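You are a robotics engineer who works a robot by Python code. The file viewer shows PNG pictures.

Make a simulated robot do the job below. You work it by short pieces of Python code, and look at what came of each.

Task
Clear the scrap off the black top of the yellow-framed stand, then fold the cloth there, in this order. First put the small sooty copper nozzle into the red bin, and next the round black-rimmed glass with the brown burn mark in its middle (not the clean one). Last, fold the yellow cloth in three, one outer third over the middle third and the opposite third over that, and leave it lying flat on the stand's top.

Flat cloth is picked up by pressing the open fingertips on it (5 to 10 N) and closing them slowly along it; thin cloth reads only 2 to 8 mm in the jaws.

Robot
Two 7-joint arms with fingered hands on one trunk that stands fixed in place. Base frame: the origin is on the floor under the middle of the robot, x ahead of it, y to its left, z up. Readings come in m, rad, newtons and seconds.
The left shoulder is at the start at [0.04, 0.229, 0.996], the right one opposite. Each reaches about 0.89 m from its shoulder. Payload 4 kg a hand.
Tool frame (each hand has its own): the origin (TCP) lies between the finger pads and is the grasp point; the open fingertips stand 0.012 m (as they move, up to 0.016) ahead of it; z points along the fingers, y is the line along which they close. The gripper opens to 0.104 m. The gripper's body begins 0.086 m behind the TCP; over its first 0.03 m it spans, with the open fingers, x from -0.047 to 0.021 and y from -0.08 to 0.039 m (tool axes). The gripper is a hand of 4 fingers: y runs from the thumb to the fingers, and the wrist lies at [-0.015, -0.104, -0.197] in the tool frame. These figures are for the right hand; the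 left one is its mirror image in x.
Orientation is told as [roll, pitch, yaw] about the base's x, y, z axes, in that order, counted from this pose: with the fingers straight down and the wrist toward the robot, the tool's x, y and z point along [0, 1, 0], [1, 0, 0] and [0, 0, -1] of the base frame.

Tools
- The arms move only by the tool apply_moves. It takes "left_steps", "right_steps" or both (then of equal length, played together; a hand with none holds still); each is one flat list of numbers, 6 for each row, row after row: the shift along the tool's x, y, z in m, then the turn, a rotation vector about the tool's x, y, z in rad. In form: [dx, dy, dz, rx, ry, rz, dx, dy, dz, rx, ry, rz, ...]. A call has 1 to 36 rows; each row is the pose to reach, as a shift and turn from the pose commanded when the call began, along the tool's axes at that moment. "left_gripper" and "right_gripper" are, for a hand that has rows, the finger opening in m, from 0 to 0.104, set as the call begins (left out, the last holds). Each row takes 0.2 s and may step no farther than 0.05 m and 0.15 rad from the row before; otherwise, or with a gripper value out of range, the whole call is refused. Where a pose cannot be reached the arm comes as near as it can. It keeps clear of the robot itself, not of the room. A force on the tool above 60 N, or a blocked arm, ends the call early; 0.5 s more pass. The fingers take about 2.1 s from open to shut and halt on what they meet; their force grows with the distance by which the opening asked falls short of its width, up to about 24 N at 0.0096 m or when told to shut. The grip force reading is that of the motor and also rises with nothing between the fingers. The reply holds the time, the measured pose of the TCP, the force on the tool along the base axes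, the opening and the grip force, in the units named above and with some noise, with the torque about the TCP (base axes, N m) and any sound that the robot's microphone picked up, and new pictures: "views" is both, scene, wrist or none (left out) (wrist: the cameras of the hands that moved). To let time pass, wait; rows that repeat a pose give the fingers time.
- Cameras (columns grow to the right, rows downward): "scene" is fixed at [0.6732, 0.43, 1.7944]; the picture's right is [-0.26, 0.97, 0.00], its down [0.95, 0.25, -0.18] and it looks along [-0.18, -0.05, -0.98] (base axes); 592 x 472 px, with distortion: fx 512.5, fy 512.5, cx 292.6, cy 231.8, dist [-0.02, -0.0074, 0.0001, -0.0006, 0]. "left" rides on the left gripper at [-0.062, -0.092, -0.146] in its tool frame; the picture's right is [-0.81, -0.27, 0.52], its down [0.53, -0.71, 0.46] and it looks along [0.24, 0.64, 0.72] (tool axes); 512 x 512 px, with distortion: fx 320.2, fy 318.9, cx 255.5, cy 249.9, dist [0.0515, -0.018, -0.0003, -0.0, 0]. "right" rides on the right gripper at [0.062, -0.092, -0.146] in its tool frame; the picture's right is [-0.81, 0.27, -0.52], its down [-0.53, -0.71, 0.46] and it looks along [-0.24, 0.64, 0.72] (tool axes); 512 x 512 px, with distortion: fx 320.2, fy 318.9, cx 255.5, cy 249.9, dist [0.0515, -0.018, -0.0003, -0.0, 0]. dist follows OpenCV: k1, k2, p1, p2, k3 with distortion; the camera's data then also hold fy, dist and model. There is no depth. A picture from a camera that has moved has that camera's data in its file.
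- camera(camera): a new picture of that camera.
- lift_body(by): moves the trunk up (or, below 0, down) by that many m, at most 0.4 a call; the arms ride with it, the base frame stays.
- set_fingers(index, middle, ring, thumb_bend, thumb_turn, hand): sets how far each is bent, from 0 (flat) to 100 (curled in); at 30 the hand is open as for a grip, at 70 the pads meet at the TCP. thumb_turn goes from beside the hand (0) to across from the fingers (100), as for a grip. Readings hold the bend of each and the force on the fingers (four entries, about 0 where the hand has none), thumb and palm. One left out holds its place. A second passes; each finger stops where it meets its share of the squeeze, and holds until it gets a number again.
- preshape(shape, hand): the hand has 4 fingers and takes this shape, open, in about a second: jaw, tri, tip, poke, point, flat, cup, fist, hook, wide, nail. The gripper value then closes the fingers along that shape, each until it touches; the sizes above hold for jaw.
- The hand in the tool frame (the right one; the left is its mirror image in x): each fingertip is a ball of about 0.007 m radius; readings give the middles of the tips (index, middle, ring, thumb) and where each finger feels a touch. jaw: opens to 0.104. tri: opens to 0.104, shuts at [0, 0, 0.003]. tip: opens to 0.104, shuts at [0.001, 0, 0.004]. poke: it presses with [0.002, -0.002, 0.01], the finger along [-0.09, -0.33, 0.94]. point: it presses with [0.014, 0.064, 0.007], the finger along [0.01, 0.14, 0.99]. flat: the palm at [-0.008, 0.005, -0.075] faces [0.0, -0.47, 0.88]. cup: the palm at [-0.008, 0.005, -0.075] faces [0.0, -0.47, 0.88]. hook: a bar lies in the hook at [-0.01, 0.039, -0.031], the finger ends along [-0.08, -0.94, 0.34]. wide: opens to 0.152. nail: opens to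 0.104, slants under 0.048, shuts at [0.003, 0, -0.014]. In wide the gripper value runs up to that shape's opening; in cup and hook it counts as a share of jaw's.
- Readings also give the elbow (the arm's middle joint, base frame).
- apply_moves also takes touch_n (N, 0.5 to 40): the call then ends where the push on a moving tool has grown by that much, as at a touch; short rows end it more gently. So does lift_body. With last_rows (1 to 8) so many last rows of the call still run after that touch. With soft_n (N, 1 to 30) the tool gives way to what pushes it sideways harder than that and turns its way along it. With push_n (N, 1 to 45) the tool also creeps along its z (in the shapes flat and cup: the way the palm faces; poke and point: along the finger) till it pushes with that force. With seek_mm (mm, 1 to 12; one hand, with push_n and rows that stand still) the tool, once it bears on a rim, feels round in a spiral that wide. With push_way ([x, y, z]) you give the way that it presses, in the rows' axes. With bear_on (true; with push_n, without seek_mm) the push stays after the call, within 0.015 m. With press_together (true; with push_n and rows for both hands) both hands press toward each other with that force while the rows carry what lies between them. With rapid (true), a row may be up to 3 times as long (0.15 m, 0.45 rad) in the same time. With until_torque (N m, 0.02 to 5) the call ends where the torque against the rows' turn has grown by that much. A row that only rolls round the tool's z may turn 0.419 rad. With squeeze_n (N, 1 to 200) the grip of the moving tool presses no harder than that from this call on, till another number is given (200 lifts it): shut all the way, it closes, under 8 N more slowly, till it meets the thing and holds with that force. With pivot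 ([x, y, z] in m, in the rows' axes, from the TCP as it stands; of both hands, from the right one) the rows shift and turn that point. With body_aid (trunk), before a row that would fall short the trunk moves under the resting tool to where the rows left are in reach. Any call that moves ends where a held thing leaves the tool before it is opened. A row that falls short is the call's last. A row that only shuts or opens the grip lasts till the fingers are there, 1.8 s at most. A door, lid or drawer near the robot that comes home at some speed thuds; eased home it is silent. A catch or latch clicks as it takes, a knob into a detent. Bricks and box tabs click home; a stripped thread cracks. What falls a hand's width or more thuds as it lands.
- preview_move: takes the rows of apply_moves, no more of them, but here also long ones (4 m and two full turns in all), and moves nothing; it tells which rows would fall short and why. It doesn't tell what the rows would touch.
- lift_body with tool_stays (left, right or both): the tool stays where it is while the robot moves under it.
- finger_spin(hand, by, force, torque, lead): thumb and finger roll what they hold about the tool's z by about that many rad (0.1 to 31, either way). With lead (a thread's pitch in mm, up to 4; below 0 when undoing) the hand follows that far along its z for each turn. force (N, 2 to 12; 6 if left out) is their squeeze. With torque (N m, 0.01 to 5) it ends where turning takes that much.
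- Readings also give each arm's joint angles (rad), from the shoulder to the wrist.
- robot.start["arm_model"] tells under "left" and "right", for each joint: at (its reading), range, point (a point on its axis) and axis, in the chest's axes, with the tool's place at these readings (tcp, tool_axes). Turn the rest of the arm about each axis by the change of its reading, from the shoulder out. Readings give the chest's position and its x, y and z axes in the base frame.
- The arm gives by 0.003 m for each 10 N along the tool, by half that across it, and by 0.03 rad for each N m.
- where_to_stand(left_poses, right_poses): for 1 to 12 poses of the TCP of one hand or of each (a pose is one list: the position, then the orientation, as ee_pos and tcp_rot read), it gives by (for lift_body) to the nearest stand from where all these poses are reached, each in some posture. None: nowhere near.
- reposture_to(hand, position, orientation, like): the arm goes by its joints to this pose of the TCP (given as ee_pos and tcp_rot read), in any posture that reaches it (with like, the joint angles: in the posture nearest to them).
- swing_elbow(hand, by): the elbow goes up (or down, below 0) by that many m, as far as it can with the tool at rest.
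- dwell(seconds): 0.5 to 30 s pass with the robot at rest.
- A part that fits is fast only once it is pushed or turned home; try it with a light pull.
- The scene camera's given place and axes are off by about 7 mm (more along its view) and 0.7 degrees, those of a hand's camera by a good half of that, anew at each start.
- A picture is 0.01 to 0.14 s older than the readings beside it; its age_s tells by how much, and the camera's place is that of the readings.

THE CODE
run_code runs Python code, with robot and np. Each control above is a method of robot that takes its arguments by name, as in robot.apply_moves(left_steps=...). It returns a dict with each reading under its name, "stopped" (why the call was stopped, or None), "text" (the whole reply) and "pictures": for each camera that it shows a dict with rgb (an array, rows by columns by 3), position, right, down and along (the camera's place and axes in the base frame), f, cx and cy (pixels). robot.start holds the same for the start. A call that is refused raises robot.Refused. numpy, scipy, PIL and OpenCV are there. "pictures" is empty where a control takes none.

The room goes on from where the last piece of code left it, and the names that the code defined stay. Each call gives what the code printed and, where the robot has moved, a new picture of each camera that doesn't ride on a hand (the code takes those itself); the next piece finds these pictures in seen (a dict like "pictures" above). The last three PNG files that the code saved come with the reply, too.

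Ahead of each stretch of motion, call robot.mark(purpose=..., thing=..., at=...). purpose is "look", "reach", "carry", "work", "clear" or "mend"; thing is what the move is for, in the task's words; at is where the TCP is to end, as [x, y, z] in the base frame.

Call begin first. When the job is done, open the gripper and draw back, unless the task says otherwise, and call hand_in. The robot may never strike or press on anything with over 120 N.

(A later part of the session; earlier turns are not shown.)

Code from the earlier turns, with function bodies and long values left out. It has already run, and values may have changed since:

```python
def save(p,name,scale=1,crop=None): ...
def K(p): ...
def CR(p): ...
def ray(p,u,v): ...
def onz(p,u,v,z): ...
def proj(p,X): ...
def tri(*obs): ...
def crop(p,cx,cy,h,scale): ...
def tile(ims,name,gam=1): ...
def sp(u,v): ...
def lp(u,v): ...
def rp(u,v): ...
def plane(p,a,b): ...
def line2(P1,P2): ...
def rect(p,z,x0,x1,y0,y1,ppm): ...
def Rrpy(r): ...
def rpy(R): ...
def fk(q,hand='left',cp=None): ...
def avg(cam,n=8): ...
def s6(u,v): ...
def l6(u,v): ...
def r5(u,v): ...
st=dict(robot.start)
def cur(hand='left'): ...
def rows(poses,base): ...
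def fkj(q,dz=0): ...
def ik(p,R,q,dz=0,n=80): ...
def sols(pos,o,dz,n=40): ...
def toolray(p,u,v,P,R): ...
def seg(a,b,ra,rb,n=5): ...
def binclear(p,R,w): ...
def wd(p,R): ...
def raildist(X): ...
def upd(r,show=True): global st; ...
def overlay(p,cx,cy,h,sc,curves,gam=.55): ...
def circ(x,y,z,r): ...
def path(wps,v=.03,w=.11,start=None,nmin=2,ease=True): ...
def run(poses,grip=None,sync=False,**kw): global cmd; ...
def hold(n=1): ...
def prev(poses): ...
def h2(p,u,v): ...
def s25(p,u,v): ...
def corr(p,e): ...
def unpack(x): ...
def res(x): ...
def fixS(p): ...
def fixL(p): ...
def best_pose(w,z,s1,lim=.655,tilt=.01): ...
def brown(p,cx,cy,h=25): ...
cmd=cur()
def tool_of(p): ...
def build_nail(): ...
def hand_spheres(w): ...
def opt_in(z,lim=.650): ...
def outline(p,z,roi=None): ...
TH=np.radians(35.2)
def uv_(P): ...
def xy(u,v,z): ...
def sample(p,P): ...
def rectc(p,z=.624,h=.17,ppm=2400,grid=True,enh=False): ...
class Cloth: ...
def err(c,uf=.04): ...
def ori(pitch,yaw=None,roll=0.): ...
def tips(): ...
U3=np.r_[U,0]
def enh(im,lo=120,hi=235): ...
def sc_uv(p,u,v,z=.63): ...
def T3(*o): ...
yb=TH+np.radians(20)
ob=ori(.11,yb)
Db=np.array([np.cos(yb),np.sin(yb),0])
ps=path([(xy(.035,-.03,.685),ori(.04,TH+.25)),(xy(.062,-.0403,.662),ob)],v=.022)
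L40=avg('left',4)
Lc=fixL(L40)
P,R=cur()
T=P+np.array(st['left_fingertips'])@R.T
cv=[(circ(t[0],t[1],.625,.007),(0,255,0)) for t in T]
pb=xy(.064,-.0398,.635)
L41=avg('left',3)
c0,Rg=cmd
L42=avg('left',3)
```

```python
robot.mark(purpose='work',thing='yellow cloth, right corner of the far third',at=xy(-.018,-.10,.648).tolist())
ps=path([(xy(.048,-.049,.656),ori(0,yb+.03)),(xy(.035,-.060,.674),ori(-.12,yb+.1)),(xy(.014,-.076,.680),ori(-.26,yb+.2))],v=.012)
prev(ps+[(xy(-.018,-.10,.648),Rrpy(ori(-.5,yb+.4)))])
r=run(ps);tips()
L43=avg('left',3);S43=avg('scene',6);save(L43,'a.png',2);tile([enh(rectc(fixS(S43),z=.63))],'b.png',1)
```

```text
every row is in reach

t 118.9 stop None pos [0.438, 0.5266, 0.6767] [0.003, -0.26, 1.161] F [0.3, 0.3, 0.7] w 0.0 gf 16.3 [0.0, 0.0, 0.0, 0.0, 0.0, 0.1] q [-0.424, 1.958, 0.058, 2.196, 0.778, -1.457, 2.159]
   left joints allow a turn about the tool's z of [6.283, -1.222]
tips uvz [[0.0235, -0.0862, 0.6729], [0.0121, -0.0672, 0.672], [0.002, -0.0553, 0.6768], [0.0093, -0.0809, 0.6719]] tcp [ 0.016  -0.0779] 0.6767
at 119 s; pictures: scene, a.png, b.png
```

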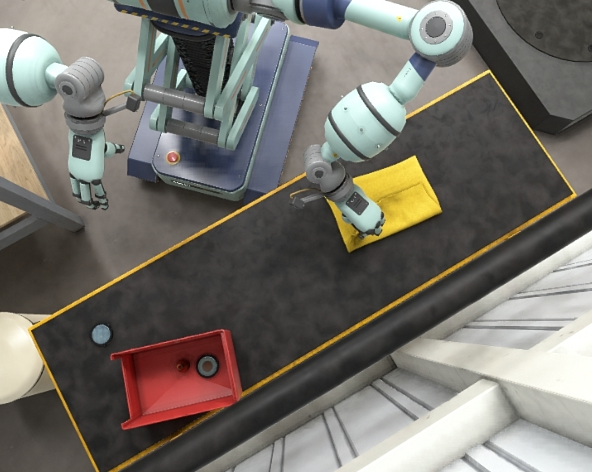

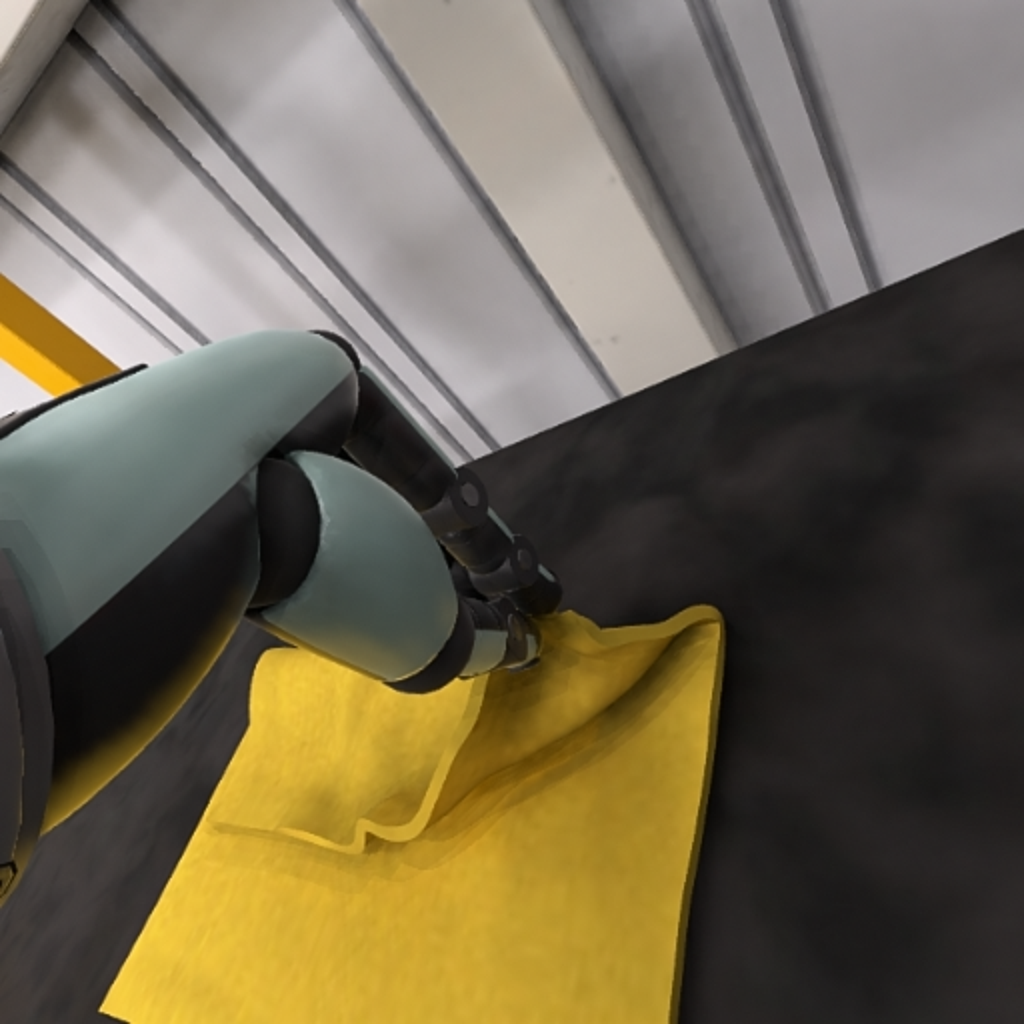

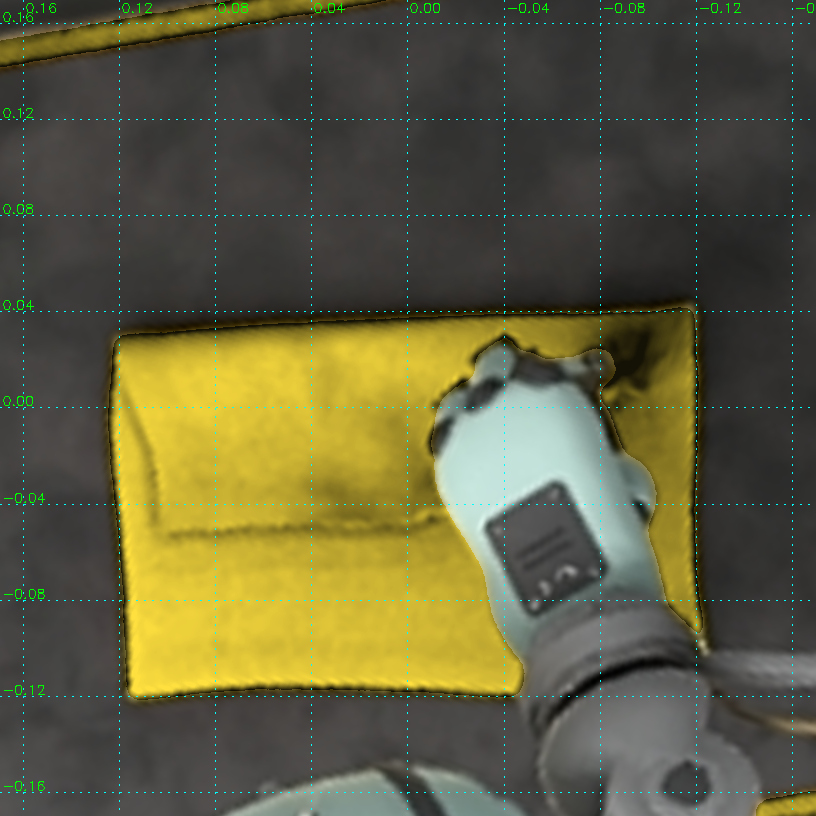

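```python
ps=path([(xy(-.008,-.095,.668),ori(-.42,yb+.3)),(xy(-.021,-.106,.648),ori(-.5,yb+.35))],v=.012)
r=run(ps);tips();print(st['left_elbow'])
L44=avg('left',3);S44=avg('scene',6);save(L44,'a.png',2);tile([enh(rectc(fixS(S44),z=.63))],'b.png',1)
```

```text
t 120.7 stop None pos [0.4249, 0.4838, 0.6442] [0.002, -0.495, 1.316] F [-0.1, -0.4, -0.1] w 0.0 gf 15.7 [0.0, 0.1, 0.0, 0.0, 0.0, 0.1] q [-0.941, 2.232, 0.326, 2.238, 0.805, -1.778, 2.679]
   left joints allow a turn about the tool's z of [6.283, -0.524]
tips uvz [[-0.01, -0.1118, 0.641], [-0.0228, -0.0933, 0.6412], [-0.0367, -0.0852, 0.6442], [-0.0245, -0.1085, 0.6378]] tcp [-0.0193 -0.1053] 0.6442
[0.2331, 0.493, 0.9986]
at 121 s; pictures: scene, a.png, b.png
```

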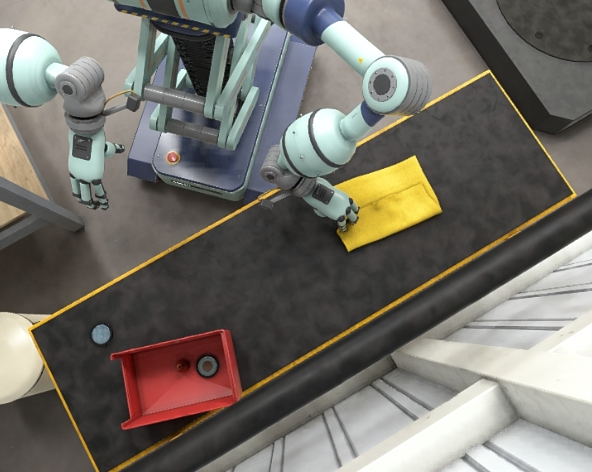

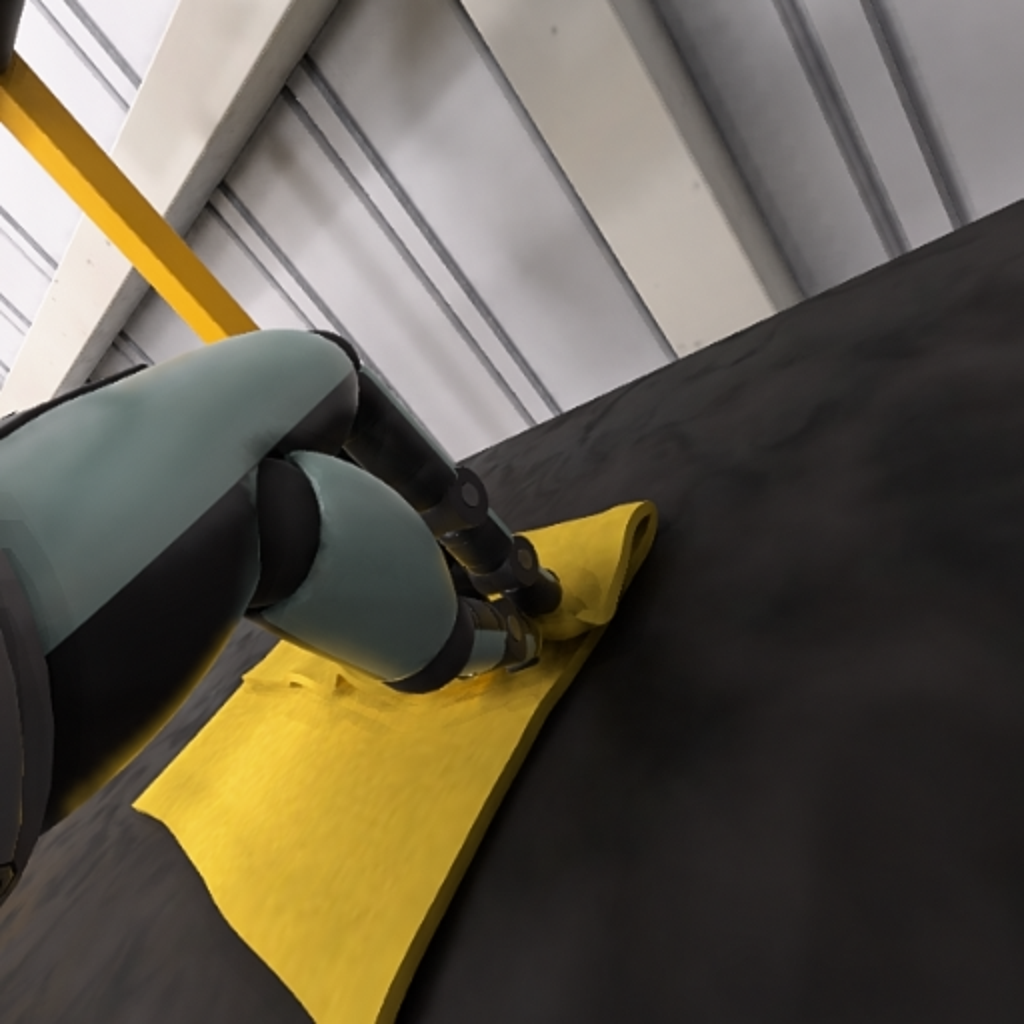

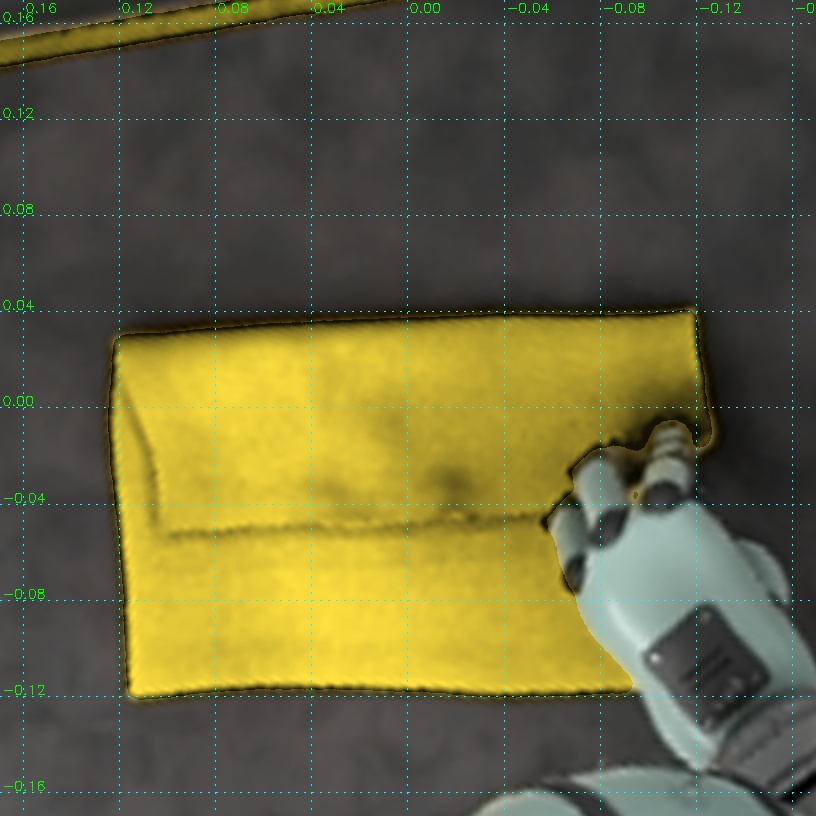

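```python
y2=yb+.35;dd=np.array([np.cos(y2-TH),np.sin(y2-TH)])
seq=[(0,.650,-.49),(0,.653,-.44),(.005,.654,-.36),(.015,.653,-.26),(.028,.651,-.16),(.040,.651,-.08),(.047,.662,-.03)]
ps=[(xy(-.021-dd[0]*s_,-.106-dd[1]*s_,z),Rrpy(ori(p,y2))) for s_,z,p in seq]
on=ori(-.04)
ps2=path([(xy(-.075,-.10,.688),ori(0,y2-.22)),(xy(-.098,-.03,.682),ori(-.03,TH+.12)),(xy(-.103,0,.668),on)],v=.025,start=ps[-1])
prev(ps+ps2+[(xy(-.103,0,.634),Rrpy(on)),(xy(-.086,0,.634),Rrpy(on)),(xy(-.05,0,.68),Rrpy(ori(.25))),(xy(-.005,0,.655),Rrpy(ori(.55)))])
print(len(ps+ps2))
```

```text
every row is in reach

16
at 121 s; pictures: scene
```

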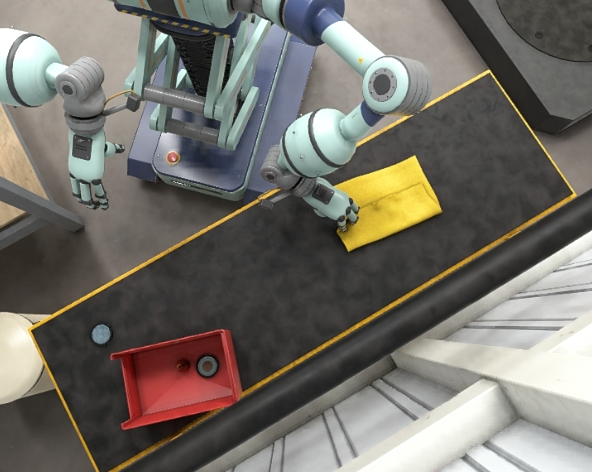

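```python
robot.mark(purpose='clear',thing='yellow cloth, right corner of the far third',at=ps[-1][0].tolist())
r=run(ps,grip=.033,squeeze_n=200)
robot.mark(purpose='reach',thing='yellow cloth, near edge',at=xy(-.103,0,.634).tolist())
r=run(path([(xy(-.075,-.10,.688),ori(0,y2-.22)),(xy(-.098,-.03,.682),ori(-.03,TH+.12)),(xy(-.103,0,.668),on)],v=.025));tips();print(st['left_elbow'])
L45=avg('left',4);S45=avg('scene',8);save(L45,'a.png',2);tile([enh(rectc(fixS(S45),z=.63))],'b.png',1)
```

```text
t 123.3 stop None pos [0.4124, 0.4369, 0.6588] [-0.003, -0.028, 1.316] F [-0.1, -0.2, 0.2] w 0.0326 gf 0.1 [0.0, 0.0, 0.0, 0.1, 0.1, 0.1] q [-0.674, 1.993, 0.393, 2.264, 1.094, -1.56, 2.349]
   left joints allow a turn about the tool's z of [0.524, -1.222]
t 126.5 stop None pos [0.2951, 0.5204, 0.6641] [-0.002, -0.04, 0.618] F [0.0, -0.3, 0.8] w 0.0326 gf 0.0 [0.0, 0.2, 0.0, 0.1, 0.0, 0.0] q [-0.674, 0.763, 1.019, 2.456, 0.799, -1.58, 0.656]
   left joints allow a turn about the tool's z of [4.014, -1.047]
tips uvz [[-0.0799, -0.0068, 0.6617], [-0.0808, 0.0103, 0.6606], [-0.0803, 0.0271, 0.6654], [-0.1286, -0.001, 0.6607]] tcp [-0.1043 -0.0006] 0.6641
[-0.0919, 0.4849, 0.7009]
at 126 s; pictures: scene, a.png, b.png
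```

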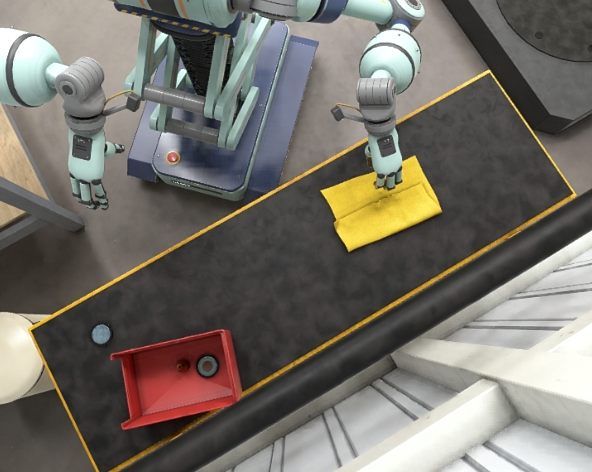

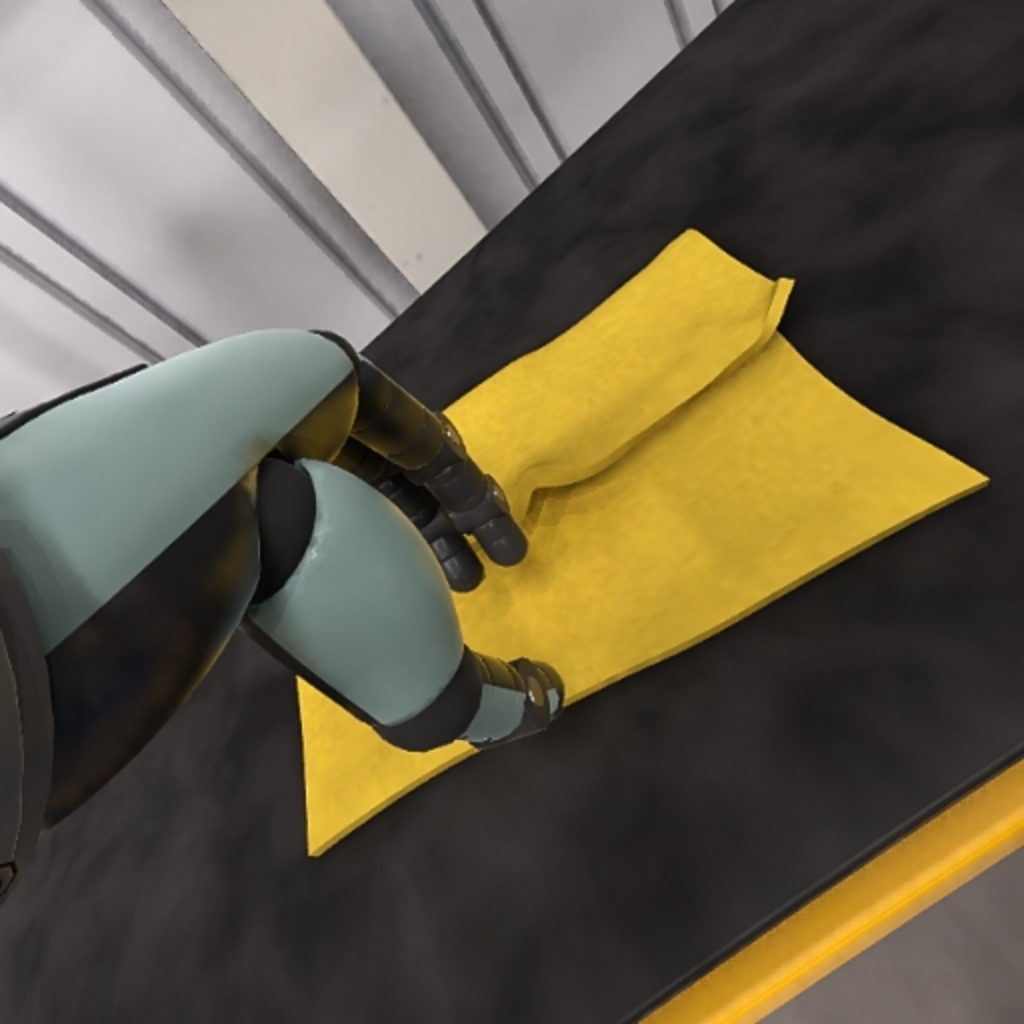

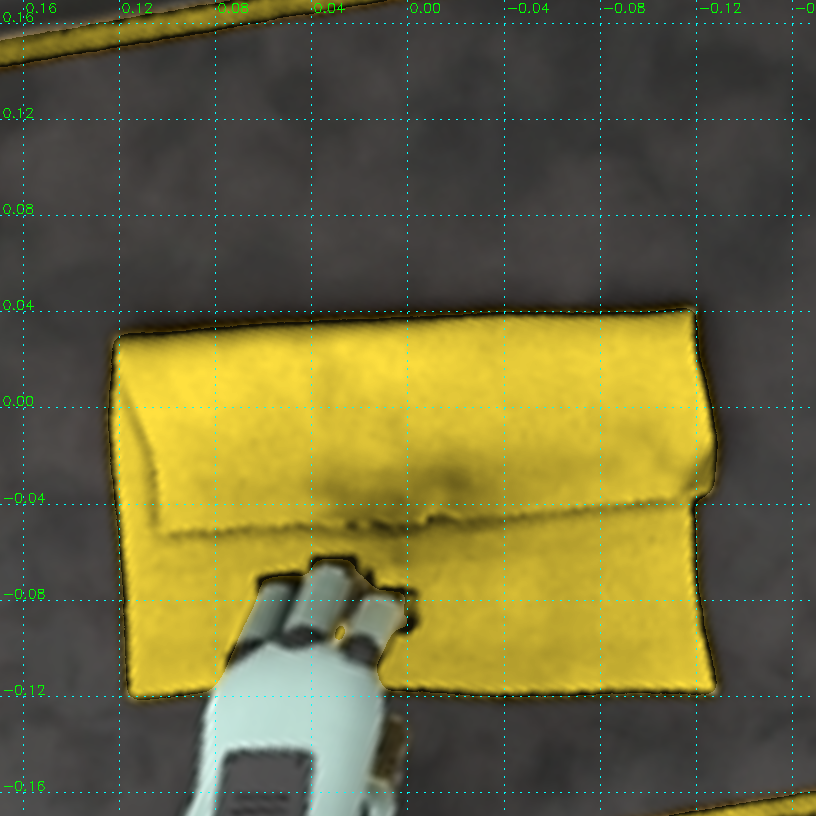

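```python
Lc=fixL(L45)
for u,v in [(988,481),(700,636),(570,697),(440,766),(310,852)]: print(uv_(onz(Lc,u/2-.5,v/2-.5,.624)))
pn=xy(-.1035,0,.634)
prev([(pn,Rrpy(on)),(xy(-.086,0,.634),Rrpy(on)),(xy(-.08,0,.66),Rrpy(ori(.05))),(xy(-.05,0,.68),Rrpy(ori(.25))),(xy(-.005,0,.655),Rrpy(ori(.55)))])
r=run([(pn+[0,0,z],Rrpy(on)) for z in (.025,.018,.012,.008,.004,.001,-.002,-.005,-.008)],touch_n=4);tips();print(st['left_elbow'])
L46=avg('left',3);tile([crop(L46,260,310,100,5)],'a.png',1.)
```

```text
[-0.118 -0.129]
[-0.1188 -0.0435]
[-0.1162  0.0021]
[-0.1154  0.0548]
[-0.1198  0.1142]
every row is in reach

t 128.8 stop stopped in row 8 (left hand): the force on the tool changed by as much as was asked; the commanded pose now lies on the row's line, as far along as the tool got pos [0.2952, 0.5199, 0.6338] [-0.001, -0.044, 0.617] F [0.1, -0.5, -0.2] w 0.0343 gf 0.0 [0.0, 0.0, 0.2, 0.1, 0.0, 0.1] q [-0.693, 0.712, 0.939, 2.435, 0.719, -1.496, 0.641]
   left joints allow a turn about the tool's z of [4.014, -0.698]
   stopped in row 8 (left hand) the force on the tool changed by as much as was asked; the commanded pose now lies on the row's line, as far along as the tool got
tips uvz [[-0.0813, -0.0071, 0.6305], [-0.081, 0.0098, 0.6304], [-0.0805, 0.0266, 0.6352], [-0.1288, -0.0014, 0.6303]] tcp [-0.1045 -0.001 ] 0.6338
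[-0.1019, 0.4713, 0.6925]
at 129 s; pictures: scene, a.png
```

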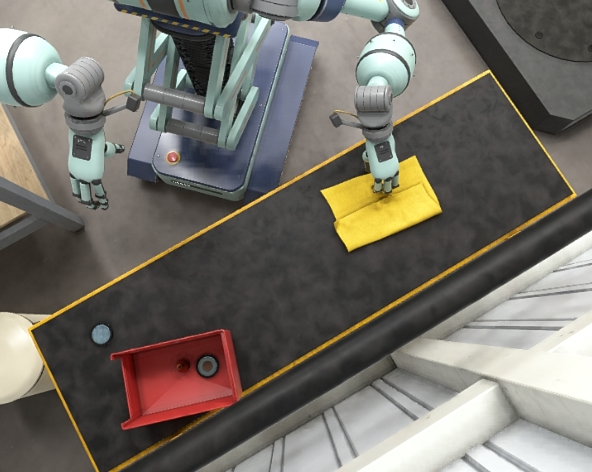

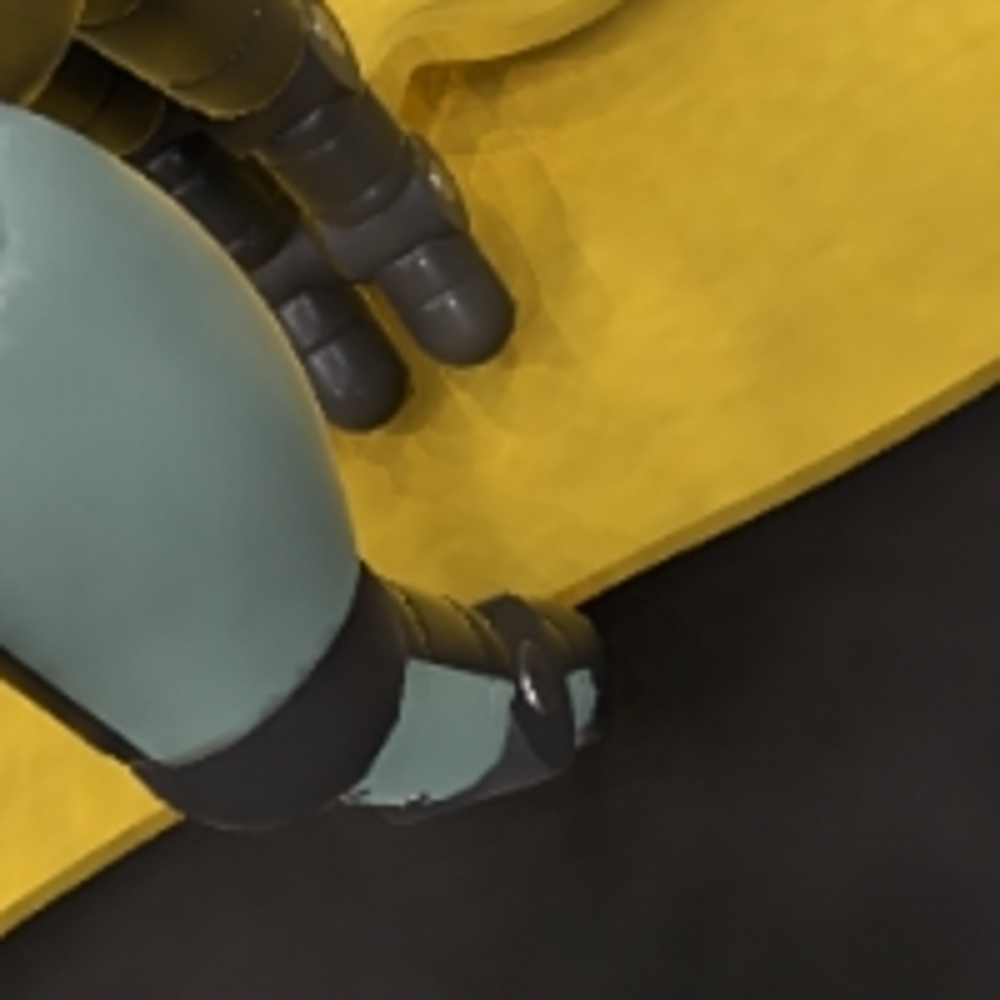

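```python
c0=cmd[0].copy();Rg=Rrpy(ori(-.065))
r=run([(c0+[0,0,.003]+U3*.002,Rg),(c0+[0,0,.002]+U3*.005,Rg),(c0+U3*.005-[0,0,.001],Rg)])
r=run(hold(3),push_n=5.5,sync=True);tips()
c0,Rg=cmd
r=run([(c0+U3*min(.017,.0025*k),Rg) for k in range(1,11)],grip=0,squeeze_n=16,push_n=5.5,sync=True);tips()
L47=avg('left',3);S47=avg('scene',4);tile([crop(L47,260,310,70,7)],'a.png',1.1);save(L47,'b.png',2)
```

```text
t 129.9 stop None pos [0.3007, 0.5232, 0.6331] [0.002, -0.06, 0.618] F [-1.3, -1.1, 4.2] w 0.034 gf 0.0 [0.0, 0.0, 0.0, 0.1, 2.7, 0.1] q [-0.688, 0.712, 0.929, 2.429, 0.696, -1.478, 0.641]
   left_touch [None, None, None, [-0.0039, -0.0281, 0.012]]
   left joints allow a turn about the tool's z of [4.014, -0.698]
t 131.0 stop None pos [0.3009, 0.523, 0.6331] [0.002, -0.06, 0.618] F [-1.0, -0.3, 6.3] w 0.0345 gf 0.1 [0.0, 0.0, 0.0, 0.0, 6.3, 0.0] q [-0.688, 0.712, 0.929, 2.428, 0.698, -1.478, 0.641]
   left_mean force [-0.35, -0.65, 5.31]
   left_touch [None, None, None, [-0.004, -0.0278, 0.0125]]
   right_mean force [-0.47, -0.15, -0.18]
   left joints allow a turn about the tool's z of [4.014, -0.698]
tips uvz [[-0.074, -0.0078, 0.632], [-0.0741, 0.0087, 0.6317], [-0.0741, 0.0259, 0.635], [-0.1223, -0.0022, 0.6292]] tcp [-0.0981 -0.0018] 0.6331
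t 133.2 stop None pos [0.3148, 0.5332, 0.6351] [0.002, -0.061, 0.618] F [-2.9, -0.4, 4.9] w 0.0 gf 16.1 [0.0, 0.1, 0.1, 0.1, 0.0, 0.0] q [-0.656, 0.752, 0.904, 2.379, 0.698, -1.471, 0.642]
   left_mean force [-1.72, -0.86, 5.11]
   right_mean force [0.2, -0.09, 0.24]
   left joints allow a turn about the tool's z of [4.014, -1.745]
tips uvz [[-0.0773, -0.0082, 0.6314], [-0.078, 0.0087, 0.6312], [-0.081, 0.027, 0.6348], [-0.0924, -0.0014, 0.6299]] tcp [-0.0808 -0.0015] 0.6351
at 133 s; pictures: scene, a.png, b.png
```

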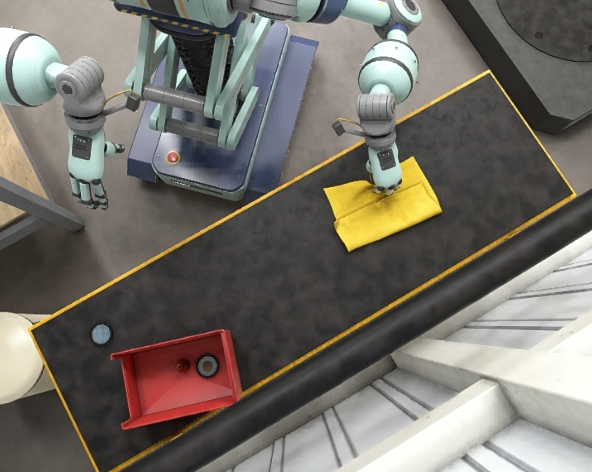

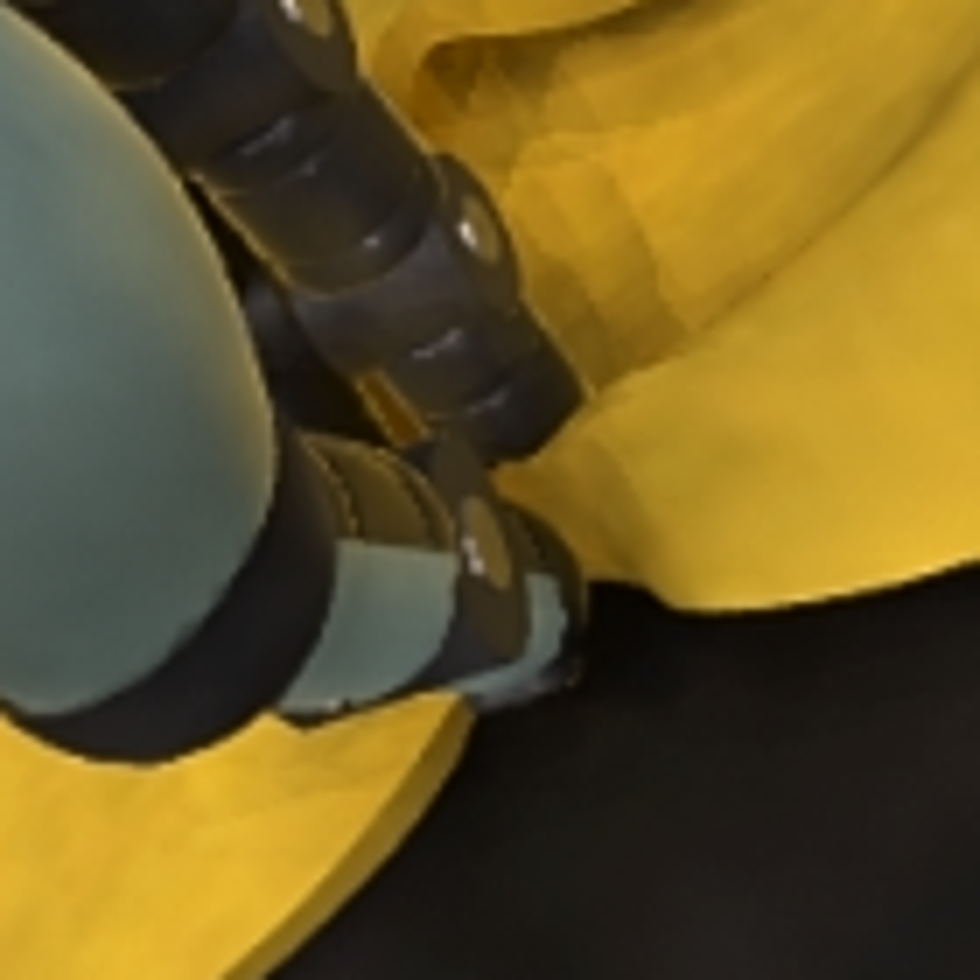

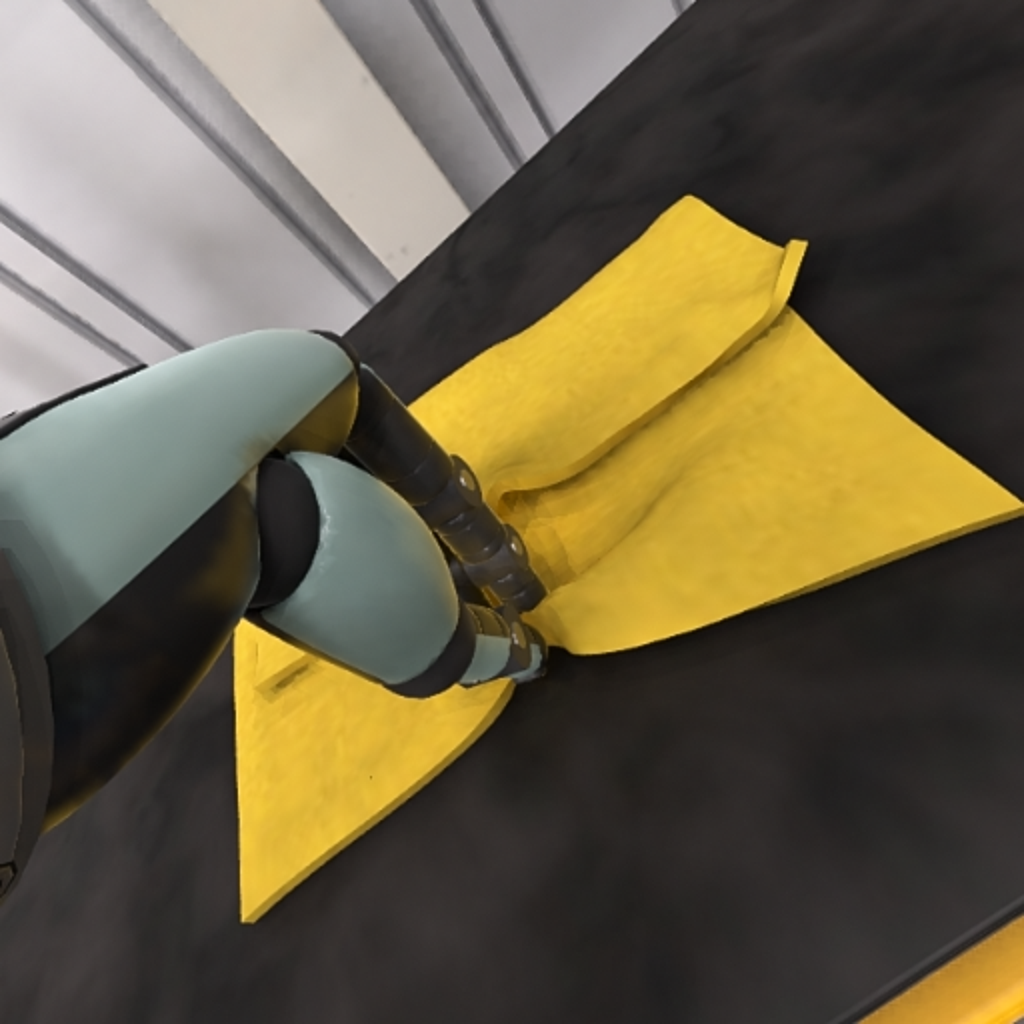

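```python
robot.mark(purpose='work',thing='yellow cloth, near third over the first',at=xy(-.02,-.001,.652).tolist())
v2=-.001
ps=path([(xy(-.080,v2,.654),ori(0)),(xy(-.067,v2,.670),ori(.13)),(xy(-.046,v2,.676),ori(.3))],v=.011)
prev(ps+[(xy(-.02,v2,.652),Rrpy(ori(.55)))])
r=run(ps);tips();print(st['left_elbow'])
L48=avg('left',3);S48=avg('scene',6);save(L48,'a.png',2);tile([enh(rectc(fixS(S48),z=.63))],'b.png',1)
```

```text
every row is in reach

t 135.2 stop None pos [0.3428, 0.553, 0.6728] [0.001, 0.295, 0.614] F [0.1, -0.3, 0.3] w 0.0 gf 15.7 [0.0, 0.1, 0.1, 0.1, 0.0, 0.1] q [-0.489, 1.117, 0.841, 2.039, 1.089, -1.728, 0.672]
   left joints allow a turn about the tool's z of [2.094, -2.967]
tips uvz [[-0.0455, -0.0048, 0.6677], [-0.0446, 0.0088, 0.6695], [-0.0467, 0.0271, 0.6725], [-0.0578, 0.0006, 0.6718]] tcp [-0.0465 -0.0014] 0.6728
[0.0005, 0.5531, 0.7686]
at 135 s; pictures: scene, a.png, b.png
```

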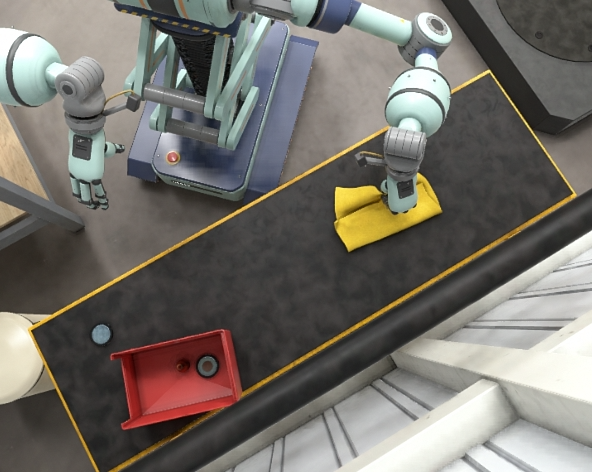

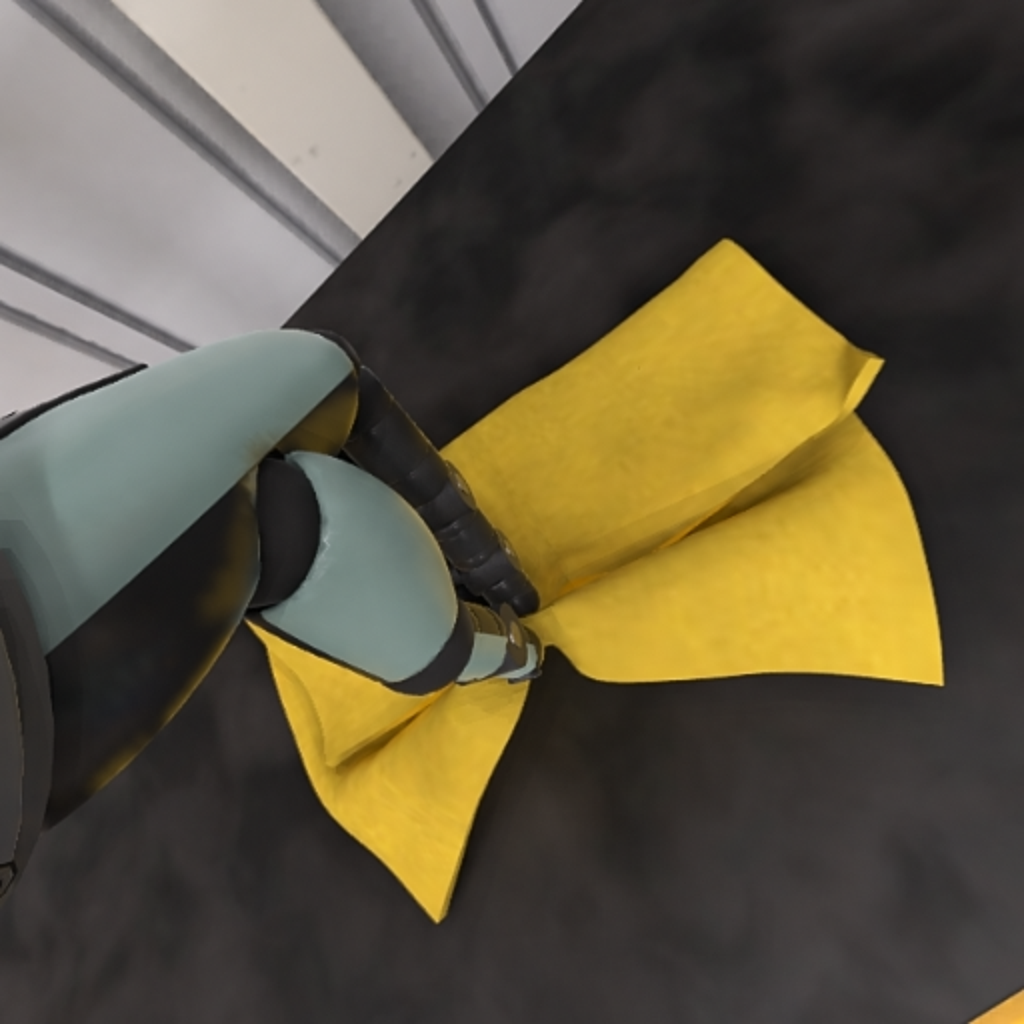

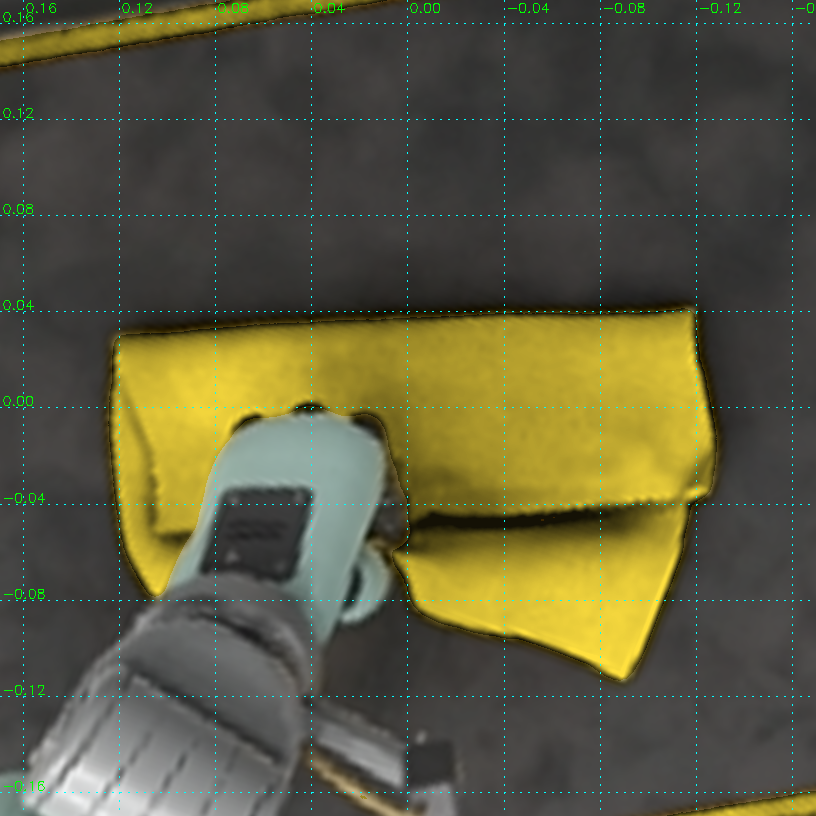

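```python
ps=path([(xy(-.026,v2,.668),ori(.45)),(xy(-.016,v2,.654),ori(.56))],v=.012)
r=run(ps);tips();print(st['left_elbow'])
L49=avg('left',3);S49=avg('scene',6);save(L49,'a.png',2);tile([enh(rectc(fixS(S49),z=.63))],'b.png',1)
```

```text
t 136.7 stop None pos [0.3673, 0.5714, 0.6506] [-0.003, 0.564, 0.612] F [0.7, -0.1, 0.0] w 0.0 gf 16.0 [0.0, 0.0, 0.0, 0.1, 0.0, 0.1] q [-0.394, 1.393, 0.517, 1.682, 1.372, -1.621, 0.63]
   left joints allow a turn about the tool's z of [1.571, -1.92]
tips uvz [[-0.0163, -0.0039, 0.6454], [-0.0149, 0.0097, 0.6469], [-0.0162, 0.028, 0.6502], [-0.027, 0.0015, 0.6527]] tcp [-0.0159 -0.0005] 0.6506
[0.0476, 0.5704, 0.8415]
at 137 s; pictures: scene, a.png, b.png
```

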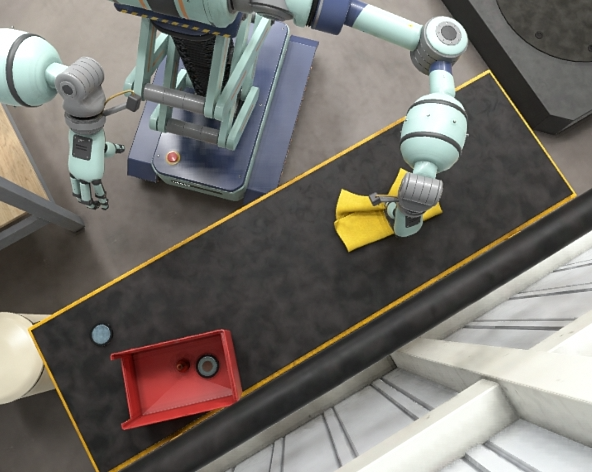

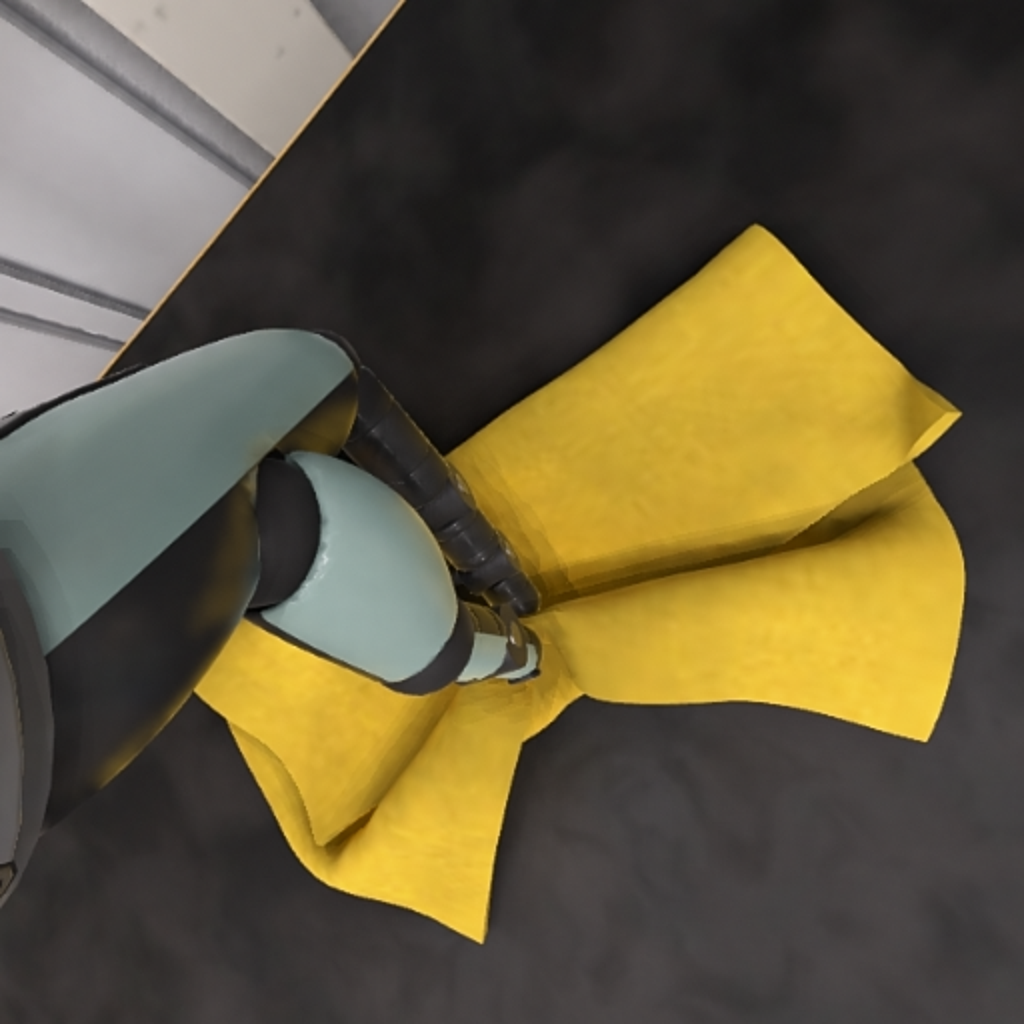

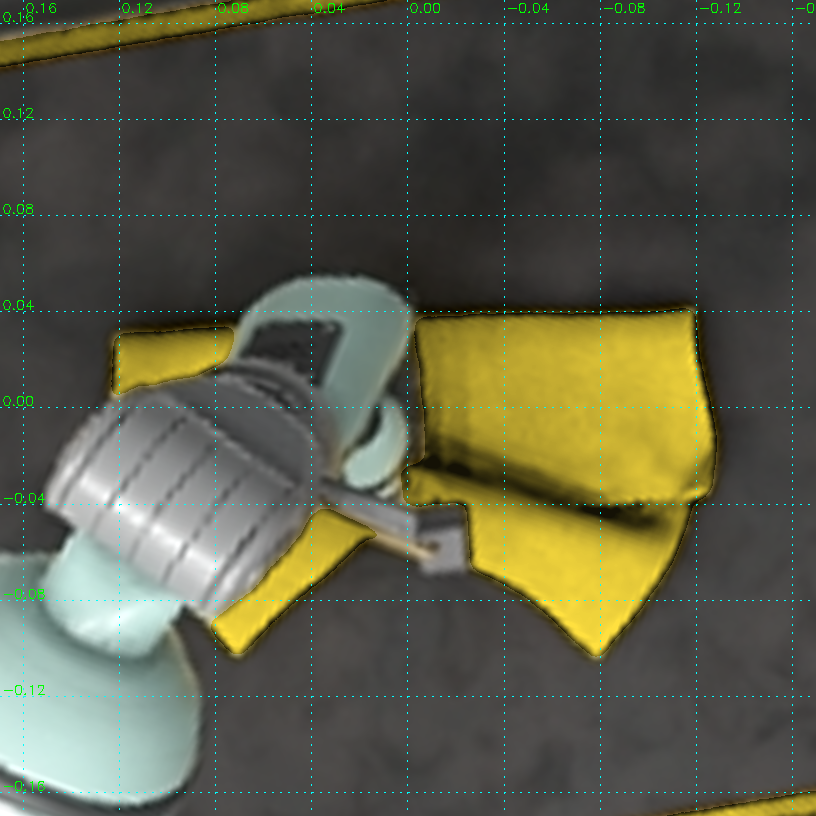

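```python
Lc=fixL(L49)
for n,(u,v) in dict(apex1=(580,697),apex2=(552,722),apex3=(524,742),cR=(927,741),cL=(483,942),ridgeR=(700,568),ridgeR2=(560,604)).items():
    print(n,[np.r_[uv_(onz(Lc,u/2-.5,v/2-.5,z)),z].round(3).tolist() for z in (.625,.632,.64,.648)])
tile([enh(crop(L49,270,340,70,7))],'a.png')
```

```text
apex1 [[-0.05, 0.002, 0.625], [-0.049, -0.0, 0.632], [-0.048, -0.003, 0.64], [-0.046, -0.005, 0.648]]
apex2 [[-0.053, 0.014, 0.625], [-0.051, 0.012, 0.632], [-0.05, 0.009, 0.64], [-0.049, 0.006, 0.648]]
apex3 [[-0.054, 0.026, 0.625], [-0.053, 0.023, 0.632], [-0.051, 0.02, 0.64], [-0.05, 0.016, 0.648]]
cR [[-0.103, -0.077, 0.625], [-0.1, -0.076, 0.632], [-0.097, -0.076, 0.64], [-0.094, -0.075, 0.648]]
cL [[-0.102, 0.074, 0.625], [-0.099, 0.069, 0.632], [-0.096, 0.063, 0.64], [-0.093, 0.058, 0.648]]
ridgeR [[-0.034, -0.052, 0.625], [-0.033, -0.052, 0.632], [-0.033, -0.053, 0.64], [-0.032, -0.053, 0.648]]
ridgeR2 [[-0.022, -0.008, 0.625], [-0.022, -0.01, 0.632], [-0.021, -0.012, 0.64], [-0.021, -0.015, 0.648]]
at 137 s; pictures: a.png
```

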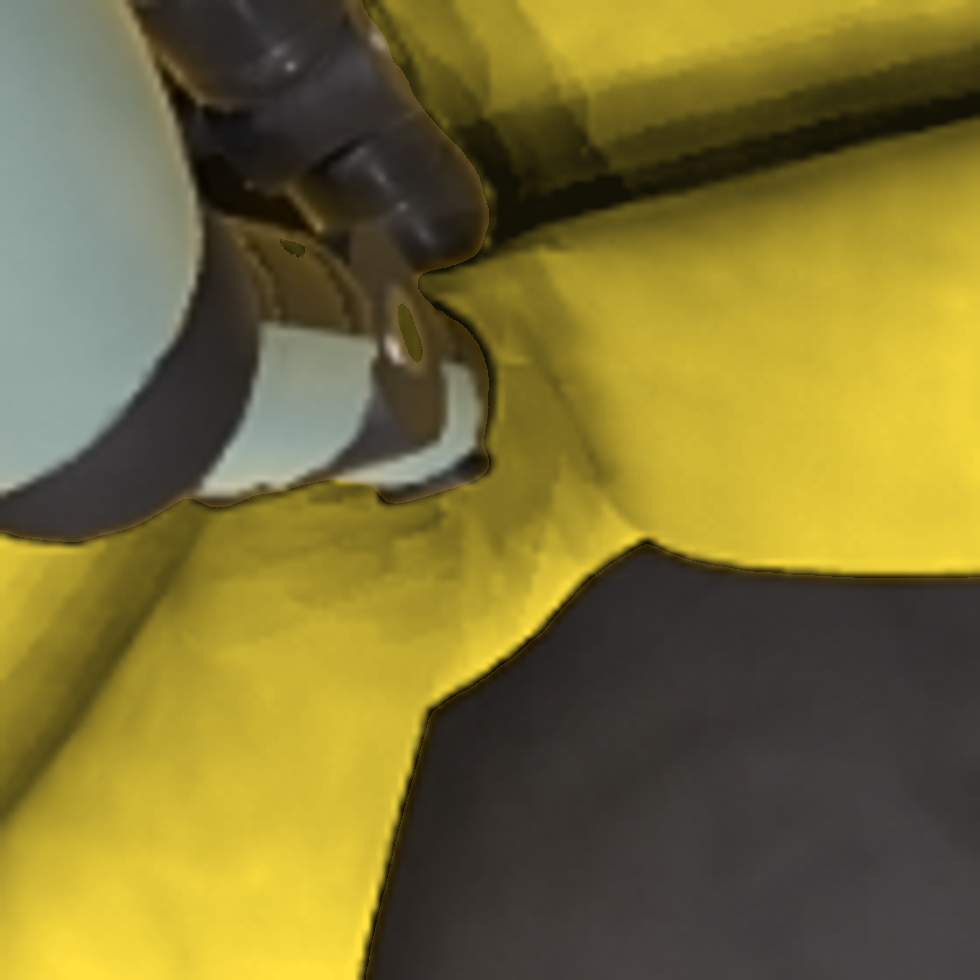

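```python
robot.mark(purpose='work',thing='yellow cloth, near third over the first',at=xy(-.002,v2,.652).tolist())
r=run(path([(xy(-.002,v2,.653),ori(.6))],v=.006,ease=False));tips()
L50=avg('left',3);S50=avg('scene',6);save(L50,'a.png',2);tile([enh(rectc(fixS(S50),z=.63))],'b.png',1)
```

```text
t 138.5 stop None pos [0.377, 0.5791, 0.6497] [0.003, 0.601, 0.613] F [0.7, -0.7, -0.6] w 0.0 gf 16.3 [0.0, 0.0, 0.1, 0.0, 0.0, 0.1] q [-0.377, 1.513, 0.384, 1.585, 1.492, -1.531, 0.604]
   left joints allow a turn about the tool's z of [1.396, -1.745]
tips uvz [[-0.0041, -0.0032, 0.6445], [-0.0027, 0.0104, 0.646], [-0.0038, 0.0287, 0.6495], [-0.0146, 0.0022, 0.6522]] tcp [-0.0035  0.0002] 0.6497
at 138 s; pictures: scene, a.png, b.png
```

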